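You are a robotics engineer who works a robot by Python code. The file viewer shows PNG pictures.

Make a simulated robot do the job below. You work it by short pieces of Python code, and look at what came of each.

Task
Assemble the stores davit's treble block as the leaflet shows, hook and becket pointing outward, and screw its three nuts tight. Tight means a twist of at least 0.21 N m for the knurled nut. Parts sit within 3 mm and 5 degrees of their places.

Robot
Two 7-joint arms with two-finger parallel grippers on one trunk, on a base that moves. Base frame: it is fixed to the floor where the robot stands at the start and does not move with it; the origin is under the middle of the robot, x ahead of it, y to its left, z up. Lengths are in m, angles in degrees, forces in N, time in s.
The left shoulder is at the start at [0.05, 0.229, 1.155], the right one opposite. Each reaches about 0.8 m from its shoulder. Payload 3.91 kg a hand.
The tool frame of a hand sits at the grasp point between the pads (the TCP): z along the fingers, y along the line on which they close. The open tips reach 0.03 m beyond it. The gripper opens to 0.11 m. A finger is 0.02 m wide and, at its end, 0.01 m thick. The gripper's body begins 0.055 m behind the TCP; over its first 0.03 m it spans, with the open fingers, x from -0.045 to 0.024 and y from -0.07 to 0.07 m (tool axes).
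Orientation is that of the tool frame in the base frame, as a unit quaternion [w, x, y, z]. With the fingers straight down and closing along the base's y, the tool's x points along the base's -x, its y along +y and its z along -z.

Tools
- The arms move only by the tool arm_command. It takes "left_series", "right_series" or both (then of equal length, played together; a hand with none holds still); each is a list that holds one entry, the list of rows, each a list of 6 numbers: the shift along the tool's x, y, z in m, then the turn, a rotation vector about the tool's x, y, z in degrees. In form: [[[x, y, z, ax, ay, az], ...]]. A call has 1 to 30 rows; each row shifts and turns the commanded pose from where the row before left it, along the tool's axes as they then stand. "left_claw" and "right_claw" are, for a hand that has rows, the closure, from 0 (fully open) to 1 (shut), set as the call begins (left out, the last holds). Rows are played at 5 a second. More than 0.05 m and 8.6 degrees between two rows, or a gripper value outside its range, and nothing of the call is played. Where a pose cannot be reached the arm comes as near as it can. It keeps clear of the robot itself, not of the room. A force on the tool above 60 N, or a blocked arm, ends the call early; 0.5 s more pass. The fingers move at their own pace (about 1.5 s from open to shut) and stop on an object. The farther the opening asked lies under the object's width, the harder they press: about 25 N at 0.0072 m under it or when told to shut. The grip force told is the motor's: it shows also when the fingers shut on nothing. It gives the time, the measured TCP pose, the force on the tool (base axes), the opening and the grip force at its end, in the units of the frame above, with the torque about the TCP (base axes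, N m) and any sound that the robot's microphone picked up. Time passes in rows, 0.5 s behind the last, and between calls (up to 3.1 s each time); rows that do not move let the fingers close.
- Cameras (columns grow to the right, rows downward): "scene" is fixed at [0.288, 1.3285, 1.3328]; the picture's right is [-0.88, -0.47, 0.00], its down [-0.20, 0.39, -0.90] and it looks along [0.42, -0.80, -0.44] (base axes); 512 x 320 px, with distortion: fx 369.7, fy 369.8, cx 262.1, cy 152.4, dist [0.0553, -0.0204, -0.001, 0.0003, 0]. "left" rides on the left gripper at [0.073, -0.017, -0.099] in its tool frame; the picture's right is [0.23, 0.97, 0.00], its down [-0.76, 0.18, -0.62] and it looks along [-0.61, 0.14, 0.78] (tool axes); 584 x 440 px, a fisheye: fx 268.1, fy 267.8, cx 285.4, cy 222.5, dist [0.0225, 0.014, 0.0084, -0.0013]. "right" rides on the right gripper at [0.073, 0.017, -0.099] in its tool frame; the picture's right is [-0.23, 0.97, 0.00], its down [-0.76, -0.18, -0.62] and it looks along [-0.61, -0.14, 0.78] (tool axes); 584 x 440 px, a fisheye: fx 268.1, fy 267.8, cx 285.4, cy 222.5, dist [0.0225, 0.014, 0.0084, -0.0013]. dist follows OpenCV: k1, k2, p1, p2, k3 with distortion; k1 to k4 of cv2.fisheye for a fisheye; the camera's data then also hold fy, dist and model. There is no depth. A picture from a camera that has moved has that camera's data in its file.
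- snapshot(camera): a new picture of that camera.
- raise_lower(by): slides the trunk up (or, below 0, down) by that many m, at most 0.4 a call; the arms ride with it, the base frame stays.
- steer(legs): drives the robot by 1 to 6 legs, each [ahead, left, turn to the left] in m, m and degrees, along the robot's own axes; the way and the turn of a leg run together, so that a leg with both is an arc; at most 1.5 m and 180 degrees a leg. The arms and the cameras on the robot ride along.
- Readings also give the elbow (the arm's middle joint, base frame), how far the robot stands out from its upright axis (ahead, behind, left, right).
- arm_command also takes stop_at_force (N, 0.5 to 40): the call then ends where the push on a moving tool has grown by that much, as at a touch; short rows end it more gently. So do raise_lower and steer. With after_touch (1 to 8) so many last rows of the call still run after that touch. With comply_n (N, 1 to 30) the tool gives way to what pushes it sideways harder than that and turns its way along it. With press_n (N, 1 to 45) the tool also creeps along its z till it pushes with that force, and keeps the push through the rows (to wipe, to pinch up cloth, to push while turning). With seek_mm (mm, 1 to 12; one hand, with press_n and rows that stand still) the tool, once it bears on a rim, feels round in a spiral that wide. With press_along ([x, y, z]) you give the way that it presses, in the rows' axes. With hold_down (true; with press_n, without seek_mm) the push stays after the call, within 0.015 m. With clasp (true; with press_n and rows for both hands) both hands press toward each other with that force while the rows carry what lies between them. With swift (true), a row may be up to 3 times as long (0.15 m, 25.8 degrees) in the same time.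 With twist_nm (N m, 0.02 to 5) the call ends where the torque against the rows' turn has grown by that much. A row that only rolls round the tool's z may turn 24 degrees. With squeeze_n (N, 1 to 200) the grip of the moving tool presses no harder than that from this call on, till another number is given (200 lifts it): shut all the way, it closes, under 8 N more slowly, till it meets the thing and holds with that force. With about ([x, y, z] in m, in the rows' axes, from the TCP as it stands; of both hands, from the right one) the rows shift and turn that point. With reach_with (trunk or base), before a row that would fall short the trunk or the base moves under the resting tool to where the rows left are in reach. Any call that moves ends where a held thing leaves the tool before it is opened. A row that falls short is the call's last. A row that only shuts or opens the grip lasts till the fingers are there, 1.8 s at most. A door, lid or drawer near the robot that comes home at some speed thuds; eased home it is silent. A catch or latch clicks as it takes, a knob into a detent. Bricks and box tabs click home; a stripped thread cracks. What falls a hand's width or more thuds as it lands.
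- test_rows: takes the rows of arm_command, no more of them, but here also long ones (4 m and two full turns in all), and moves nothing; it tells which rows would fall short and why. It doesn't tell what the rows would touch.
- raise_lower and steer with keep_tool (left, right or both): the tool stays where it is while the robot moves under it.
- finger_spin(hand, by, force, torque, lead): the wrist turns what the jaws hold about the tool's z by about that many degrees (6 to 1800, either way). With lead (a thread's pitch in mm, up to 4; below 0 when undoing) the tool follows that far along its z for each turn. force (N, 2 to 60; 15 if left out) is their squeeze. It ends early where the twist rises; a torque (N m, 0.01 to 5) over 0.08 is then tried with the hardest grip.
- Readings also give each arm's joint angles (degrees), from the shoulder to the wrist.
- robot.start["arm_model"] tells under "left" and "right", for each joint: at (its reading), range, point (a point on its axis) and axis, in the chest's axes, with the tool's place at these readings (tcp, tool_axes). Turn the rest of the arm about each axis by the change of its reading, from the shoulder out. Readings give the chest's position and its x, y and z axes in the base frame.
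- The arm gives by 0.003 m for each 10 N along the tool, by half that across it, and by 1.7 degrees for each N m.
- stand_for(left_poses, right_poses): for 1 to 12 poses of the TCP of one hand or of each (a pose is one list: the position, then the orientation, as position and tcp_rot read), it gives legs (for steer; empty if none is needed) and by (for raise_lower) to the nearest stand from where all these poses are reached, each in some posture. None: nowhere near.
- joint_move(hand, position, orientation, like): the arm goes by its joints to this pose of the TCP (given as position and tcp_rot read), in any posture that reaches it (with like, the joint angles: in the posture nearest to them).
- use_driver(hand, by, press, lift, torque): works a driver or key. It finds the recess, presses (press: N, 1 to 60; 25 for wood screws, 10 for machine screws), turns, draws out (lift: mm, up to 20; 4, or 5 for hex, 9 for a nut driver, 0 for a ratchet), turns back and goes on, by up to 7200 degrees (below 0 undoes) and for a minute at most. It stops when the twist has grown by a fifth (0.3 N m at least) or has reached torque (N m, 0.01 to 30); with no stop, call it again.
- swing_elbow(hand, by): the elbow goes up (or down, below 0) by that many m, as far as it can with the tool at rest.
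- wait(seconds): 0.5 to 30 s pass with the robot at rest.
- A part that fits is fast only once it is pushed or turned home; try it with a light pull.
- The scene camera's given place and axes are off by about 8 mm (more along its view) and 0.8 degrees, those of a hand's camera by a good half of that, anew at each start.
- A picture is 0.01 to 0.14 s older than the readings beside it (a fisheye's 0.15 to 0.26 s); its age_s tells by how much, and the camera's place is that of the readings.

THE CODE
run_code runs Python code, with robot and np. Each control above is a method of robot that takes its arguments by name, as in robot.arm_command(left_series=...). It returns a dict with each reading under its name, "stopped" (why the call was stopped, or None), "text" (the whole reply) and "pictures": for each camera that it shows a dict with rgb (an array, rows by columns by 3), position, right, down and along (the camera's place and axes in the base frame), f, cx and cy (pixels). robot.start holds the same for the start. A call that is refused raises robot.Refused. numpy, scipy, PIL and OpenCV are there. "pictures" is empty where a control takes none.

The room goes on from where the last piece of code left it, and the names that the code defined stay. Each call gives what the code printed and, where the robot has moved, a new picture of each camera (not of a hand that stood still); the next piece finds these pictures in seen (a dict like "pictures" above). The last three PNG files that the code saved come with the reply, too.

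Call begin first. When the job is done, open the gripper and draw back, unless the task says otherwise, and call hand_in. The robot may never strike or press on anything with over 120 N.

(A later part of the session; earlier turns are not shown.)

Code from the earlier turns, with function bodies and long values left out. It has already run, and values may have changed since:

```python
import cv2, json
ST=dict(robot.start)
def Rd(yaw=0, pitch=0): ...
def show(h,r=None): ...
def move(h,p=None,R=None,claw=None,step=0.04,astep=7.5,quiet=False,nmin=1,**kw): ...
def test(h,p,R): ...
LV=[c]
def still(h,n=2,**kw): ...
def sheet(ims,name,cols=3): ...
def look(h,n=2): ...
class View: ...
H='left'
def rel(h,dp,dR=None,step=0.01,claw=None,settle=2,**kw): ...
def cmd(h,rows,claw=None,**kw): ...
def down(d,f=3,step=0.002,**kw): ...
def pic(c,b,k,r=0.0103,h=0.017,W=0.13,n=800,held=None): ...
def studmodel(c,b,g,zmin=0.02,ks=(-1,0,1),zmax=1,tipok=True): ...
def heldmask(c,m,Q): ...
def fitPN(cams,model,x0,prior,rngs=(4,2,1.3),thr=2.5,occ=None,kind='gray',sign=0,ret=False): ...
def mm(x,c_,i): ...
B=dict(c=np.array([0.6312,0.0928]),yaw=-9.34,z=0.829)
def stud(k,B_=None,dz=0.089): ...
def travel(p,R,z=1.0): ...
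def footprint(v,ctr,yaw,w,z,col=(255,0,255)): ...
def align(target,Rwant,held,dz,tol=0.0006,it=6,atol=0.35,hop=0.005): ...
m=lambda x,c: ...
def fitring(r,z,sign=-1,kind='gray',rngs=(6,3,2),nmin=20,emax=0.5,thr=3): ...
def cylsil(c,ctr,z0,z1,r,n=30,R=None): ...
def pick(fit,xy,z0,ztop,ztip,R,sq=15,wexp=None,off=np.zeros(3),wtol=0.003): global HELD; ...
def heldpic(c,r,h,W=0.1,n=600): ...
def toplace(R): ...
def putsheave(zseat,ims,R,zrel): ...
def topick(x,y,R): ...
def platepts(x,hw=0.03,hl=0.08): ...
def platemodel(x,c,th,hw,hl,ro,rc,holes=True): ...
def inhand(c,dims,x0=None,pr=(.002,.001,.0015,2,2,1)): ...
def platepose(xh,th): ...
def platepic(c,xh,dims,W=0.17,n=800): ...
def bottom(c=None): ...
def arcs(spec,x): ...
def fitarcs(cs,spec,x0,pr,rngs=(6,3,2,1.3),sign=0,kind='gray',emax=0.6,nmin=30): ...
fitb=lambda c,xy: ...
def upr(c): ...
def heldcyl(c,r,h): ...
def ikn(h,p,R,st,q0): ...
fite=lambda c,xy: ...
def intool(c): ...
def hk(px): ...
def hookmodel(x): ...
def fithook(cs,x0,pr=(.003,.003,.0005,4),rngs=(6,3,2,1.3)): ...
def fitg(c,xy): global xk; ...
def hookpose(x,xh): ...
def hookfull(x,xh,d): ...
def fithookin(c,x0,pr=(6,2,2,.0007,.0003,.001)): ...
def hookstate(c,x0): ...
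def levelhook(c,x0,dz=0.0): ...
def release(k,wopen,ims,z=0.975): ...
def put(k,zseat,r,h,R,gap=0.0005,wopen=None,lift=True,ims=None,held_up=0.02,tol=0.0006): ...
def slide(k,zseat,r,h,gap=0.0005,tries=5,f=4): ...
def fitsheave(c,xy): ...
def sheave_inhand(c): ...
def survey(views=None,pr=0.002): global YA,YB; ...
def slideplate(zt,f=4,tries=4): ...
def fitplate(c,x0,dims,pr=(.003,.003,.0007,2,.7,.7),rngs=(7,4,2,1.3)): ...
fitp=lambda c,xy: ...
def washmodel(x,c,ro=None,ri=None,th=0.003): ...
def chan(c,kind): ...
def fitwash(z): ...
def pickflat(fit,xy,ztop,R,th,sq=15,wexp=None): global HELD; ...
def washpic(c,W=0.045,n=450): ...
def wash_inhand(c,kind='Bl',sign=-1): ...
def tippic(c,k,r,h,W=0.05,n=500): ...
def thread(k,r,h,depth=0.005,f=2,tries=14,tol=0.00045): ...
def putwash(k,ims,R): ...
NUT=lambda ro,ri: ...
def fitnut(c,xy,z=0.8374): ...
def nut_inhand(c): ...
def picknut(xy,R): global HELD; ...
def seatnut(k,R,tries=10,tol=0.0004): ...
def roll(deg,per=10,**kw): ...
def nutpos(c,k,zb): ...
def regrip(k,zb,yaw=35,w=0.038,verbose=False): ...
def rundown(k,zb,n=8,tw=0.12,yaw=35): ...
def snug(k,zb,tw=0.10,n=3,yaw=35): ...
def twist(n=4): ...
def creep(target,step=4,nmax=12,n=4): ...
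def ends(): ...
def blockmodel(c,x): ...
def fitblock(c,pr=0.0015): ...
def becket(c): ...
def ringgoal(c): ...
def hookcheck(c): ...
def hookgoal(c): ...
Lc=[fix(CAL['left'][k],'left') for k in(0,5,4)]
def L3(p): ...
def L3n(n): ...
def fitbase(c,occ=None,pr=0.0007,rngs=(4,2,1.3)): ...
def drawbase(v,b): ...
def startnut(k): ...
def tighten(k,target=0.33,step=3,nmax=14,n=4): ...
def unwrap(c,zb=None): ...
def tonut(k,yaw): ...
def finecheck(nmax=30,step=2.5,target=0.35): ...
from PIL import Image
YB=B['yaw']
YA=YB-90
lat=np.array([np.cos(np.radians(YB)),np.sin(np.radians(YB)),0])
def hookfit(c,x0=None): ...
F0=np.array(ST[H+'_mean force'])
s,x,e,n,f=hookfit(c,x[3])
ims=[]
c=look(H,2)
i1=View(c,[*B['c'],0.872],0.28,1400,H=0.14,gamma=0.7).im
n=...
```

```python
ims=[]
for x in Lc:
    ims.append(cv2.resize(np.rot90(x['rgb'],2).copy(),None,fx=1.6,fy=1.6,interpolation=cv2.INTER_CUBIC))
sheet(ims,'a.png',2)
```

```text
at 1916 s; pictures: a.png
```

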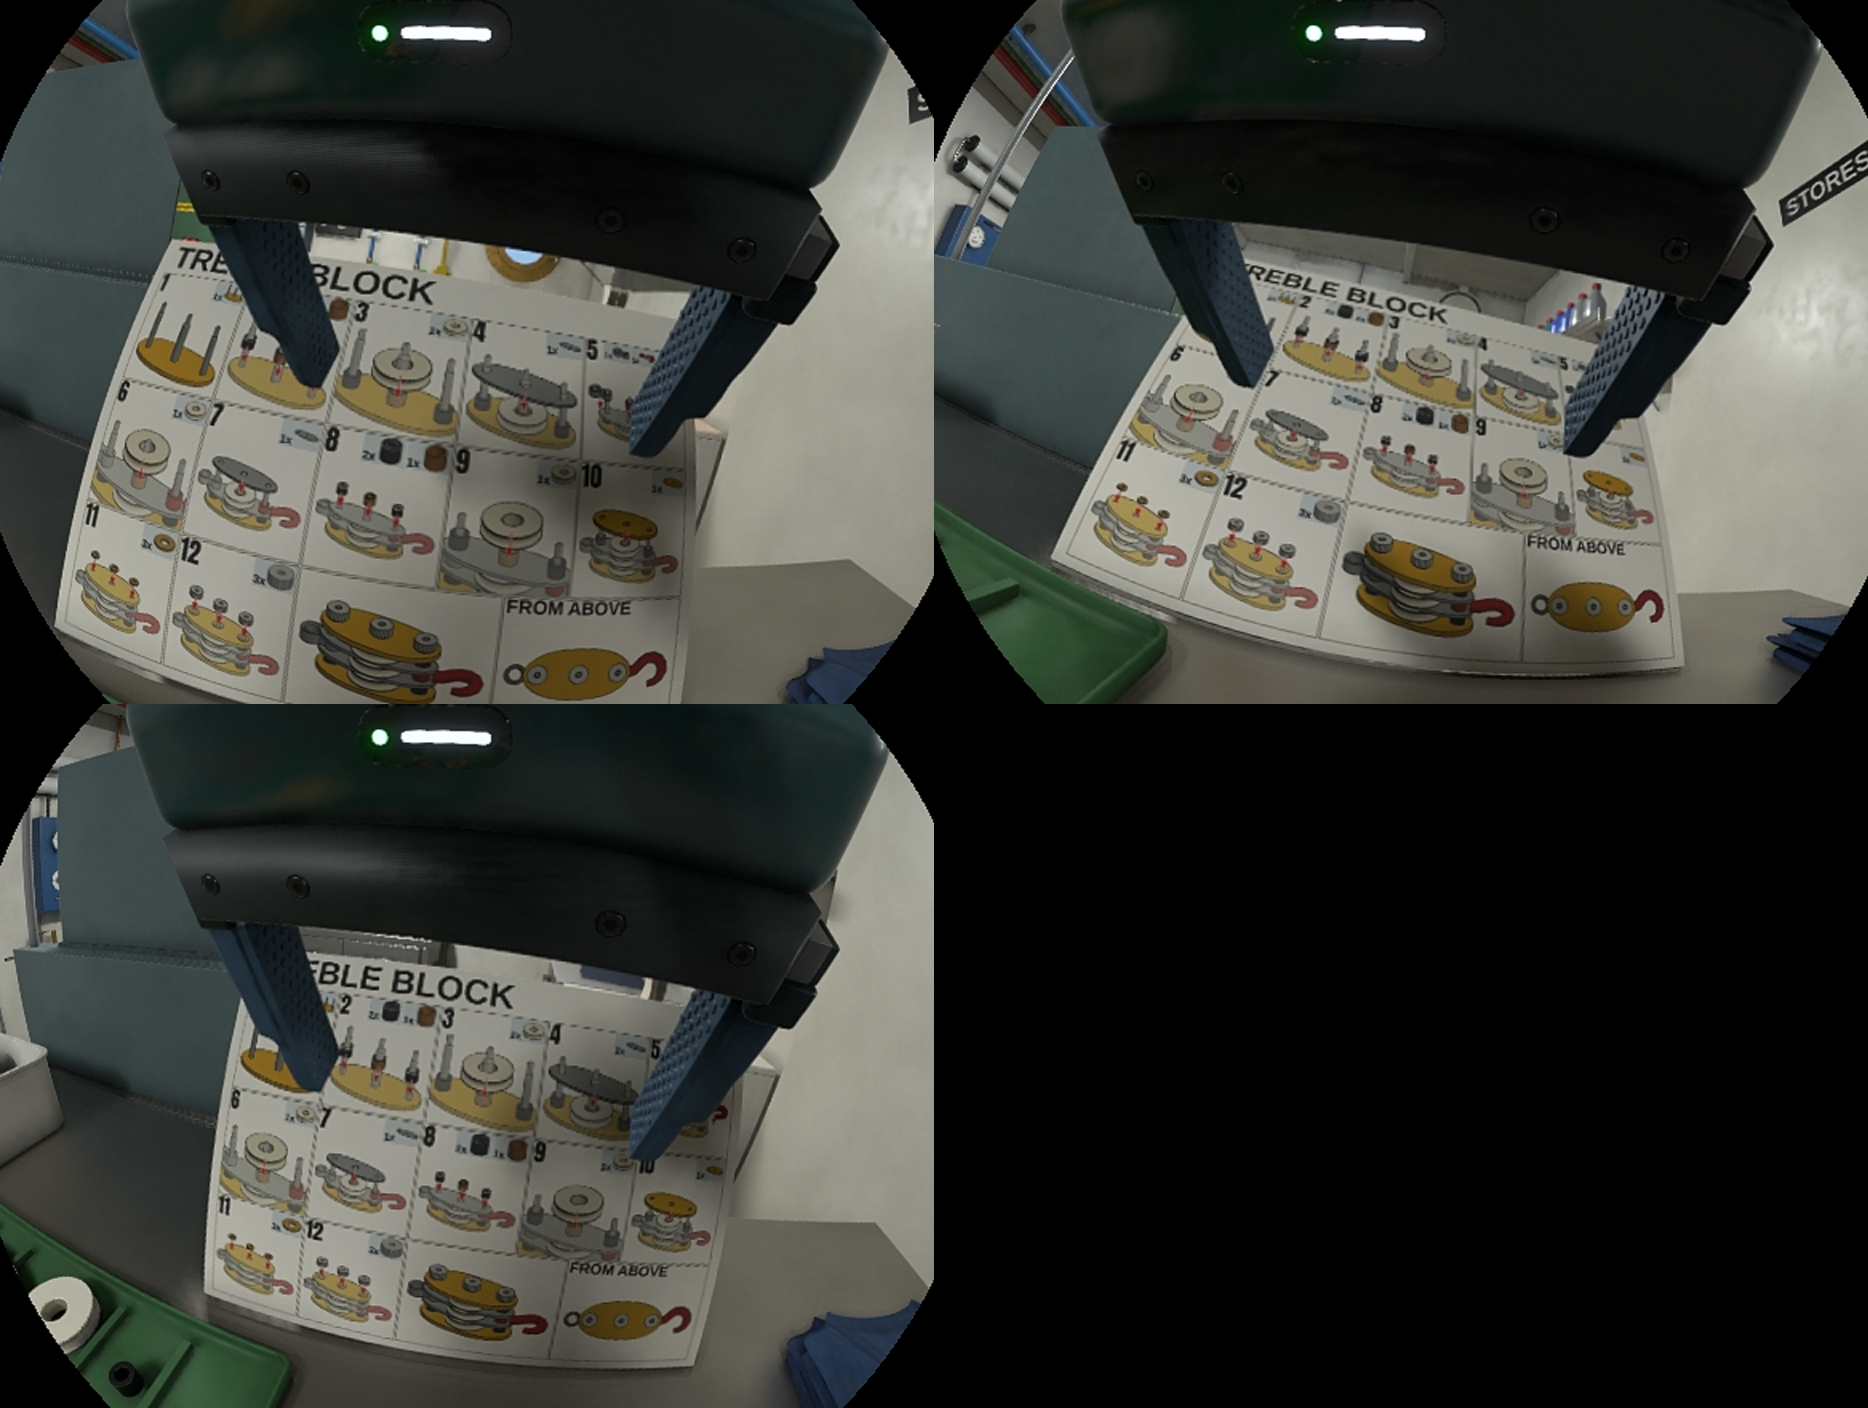

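```python
p=[0.52,0.25,1.10]
rel(H,[-0.01,0,0.08],step=0.02)
print(test(H,p,Rd(YB,15)))
r=move(H,p,Rd(YB,15));print(r['stopped'])
cmd(H,[[0]*6]*5,0.0,squeeze_n=200)
r=robot.wait(seconds=2);print(r['text'])
s=robot.snapshot(camera='scene')
a=robot.start['pictures']['scene']['rgb'];b=s['pictures']['scene']['rgb']
sheet([cv2.resize(x,None,fx=2,fy=2,interpolation=cv2.INTER_CUBIC) for x in (a,b)],'a.png',1)
```

```text
!! left hand out of reach, approached as far as the arm can: row 4 (row 4: the arm would meet the robot's body; short by 0.003 m and 0.0 degrees)
left hand would fall short: row 1, 2 (row 1: the arm would meet the robot's body; short by 0.084 m and 10.0 degrees; the last pose is in reach with the trunk moved by -0.1 m; with reach_with the robot looks for a place from which the rows are in reach)
!! left hand out of reach, approached as far as the arm can: row 1 (row 1: the arm would meet the robot's body; short by 0.033 m and 4.0 degrees)
left p [0.5576 0.102  1.0283] yaw -10.41 z [ 0.5651 -0.1015 -0.8188] F [0.3, -0.1, -0.5] T [0.0, 0.03, -0.03] w 0.0749 gf 0.1 t 1917.0 
None
clock: 1920.8
left_position: [0.5575, 0.1022, 1.0281]
left_tcp_rot: [0.303, 0.086, 0.949, -0.03]
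left_wrist_force: [-0.4, 0.1, 1.0]
left_mean force: [0.03, 0.19, 0.05]
left_ft_torque: [0.03, 0.0, 0.0]
left_grip_width: 0.1102
left_grip_force: 0.0
left_joint angles: [108.1, 2.1, -92.5, 133.2, 73.5, -97.4, 126.6]
left_elbow: [0.641, 0.3441, 1.2469]
right_position: [0.3349, -0.449, 1.0687]
right_tcp_rot: [0.002, 0.339, 0.941, 0.0]
right_wrist_force: [-0.2, 0.2, -0.5]
right_mean force: [0.16, -0.03, -0.12]
right_ft_torque: [0.01, 0.0, 0.01]
right_grip_width: 0.1102
right_grip_force: 0.1
right_joint angles: [83.4, 131.8, -68.9, 108.0, -80.6, 103.7, -168.3]
right_elbow: [0.0869, -0.2953, 1.185]
trunk travel left (down, up): [-0.375, 0.128]
robot x, y, heading: [0.2723, 0.1613, -6.0]
stands out: [0.417, 0.295, 0.295, 0.663]
chest position: [0.2767, 0.1591, 1.1535]
chest axes: [[0.9944, -0.1054, 0.0], [0.1054, 0.9944, 0.0], [0.0, 0.0, 1.0]]
at 1921 s; pictures: scene, left, a.png
```

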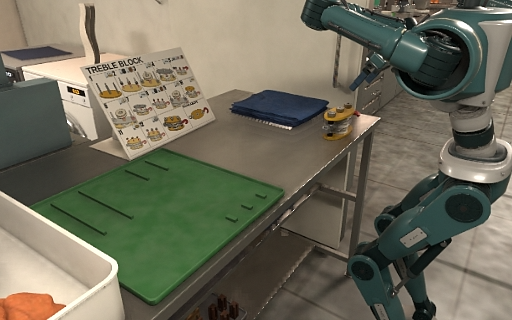

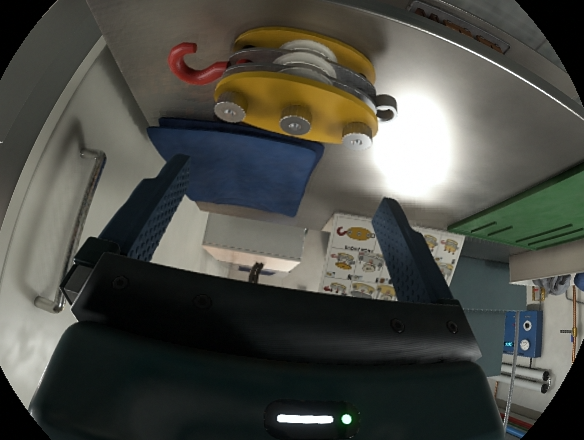

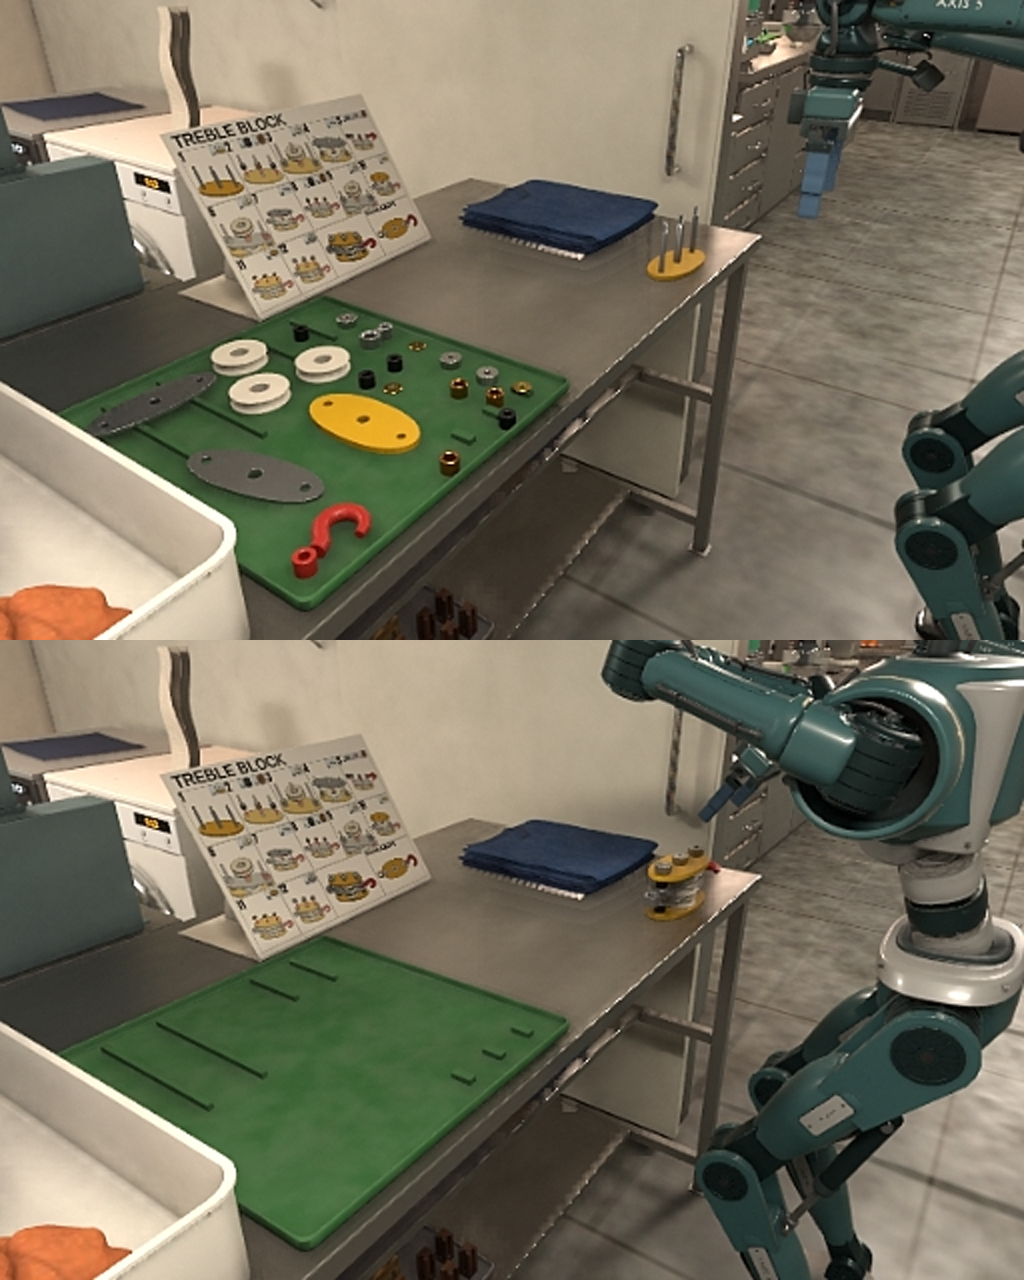

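```python
r=robot.raise_lower(by=0.05);print(r['stopped'],r['left_position'])
r=robot.steer(legs=[[-0.2,0,0]]);print(r['stopped'],r['left_position'],r['robot x, y, heading'],r['left_grip_width'],r['right_grip_width'])
r=robot.wait(seconds=2);print(r['text'][-400:])
```

```text
None [0.5574, 0.1007, 1.0772]
None [0.3598, 0.1215, 1.0782] [0.0783, 0.1836, -6.1] 0.1102 0.1102
t_grip_width: 0.1102
right_grip_force: 0.1
right_joint angles: [82.6, 132.1, -68.8, 108.1, -80.2, 103.0, -168.4]
right_elbow: [-0.1112, -0.2717, 1.237]
trunk travel left (down, up): [-0.424, 0.079]
robot x, y, heading: [0.0778, 0.1836, -6.1]
stands out: [0.417, 0.295, 0.295, 0.663]
chest position: [0.0776, 0.1796, 1.2039]
chest axes: [[0.9944, -0.1054, 0.0], [0.1054, 0.9944, 0.0], [0.0, 0.0, 1.0]]
at 1926 s; pictures: scene, right, left
```

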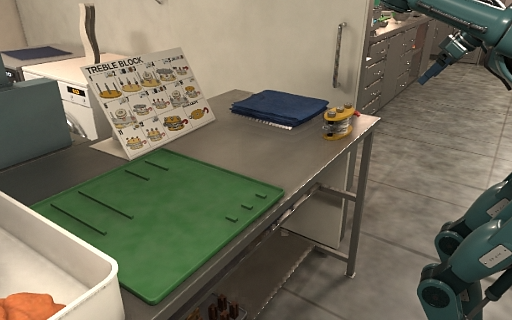

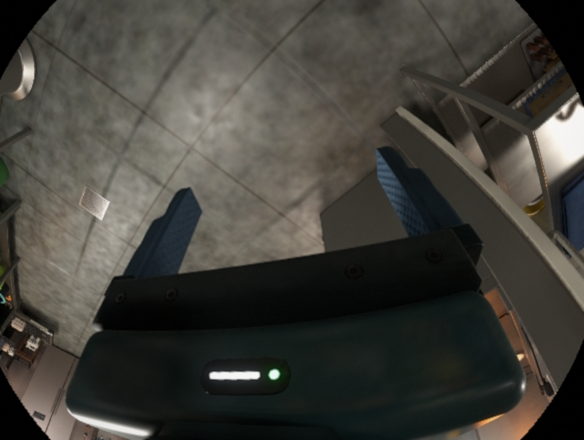

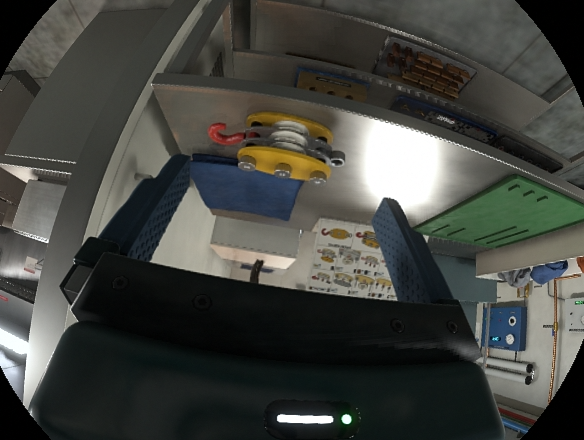

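Request:
hand_in()

```text
Handed in.
```

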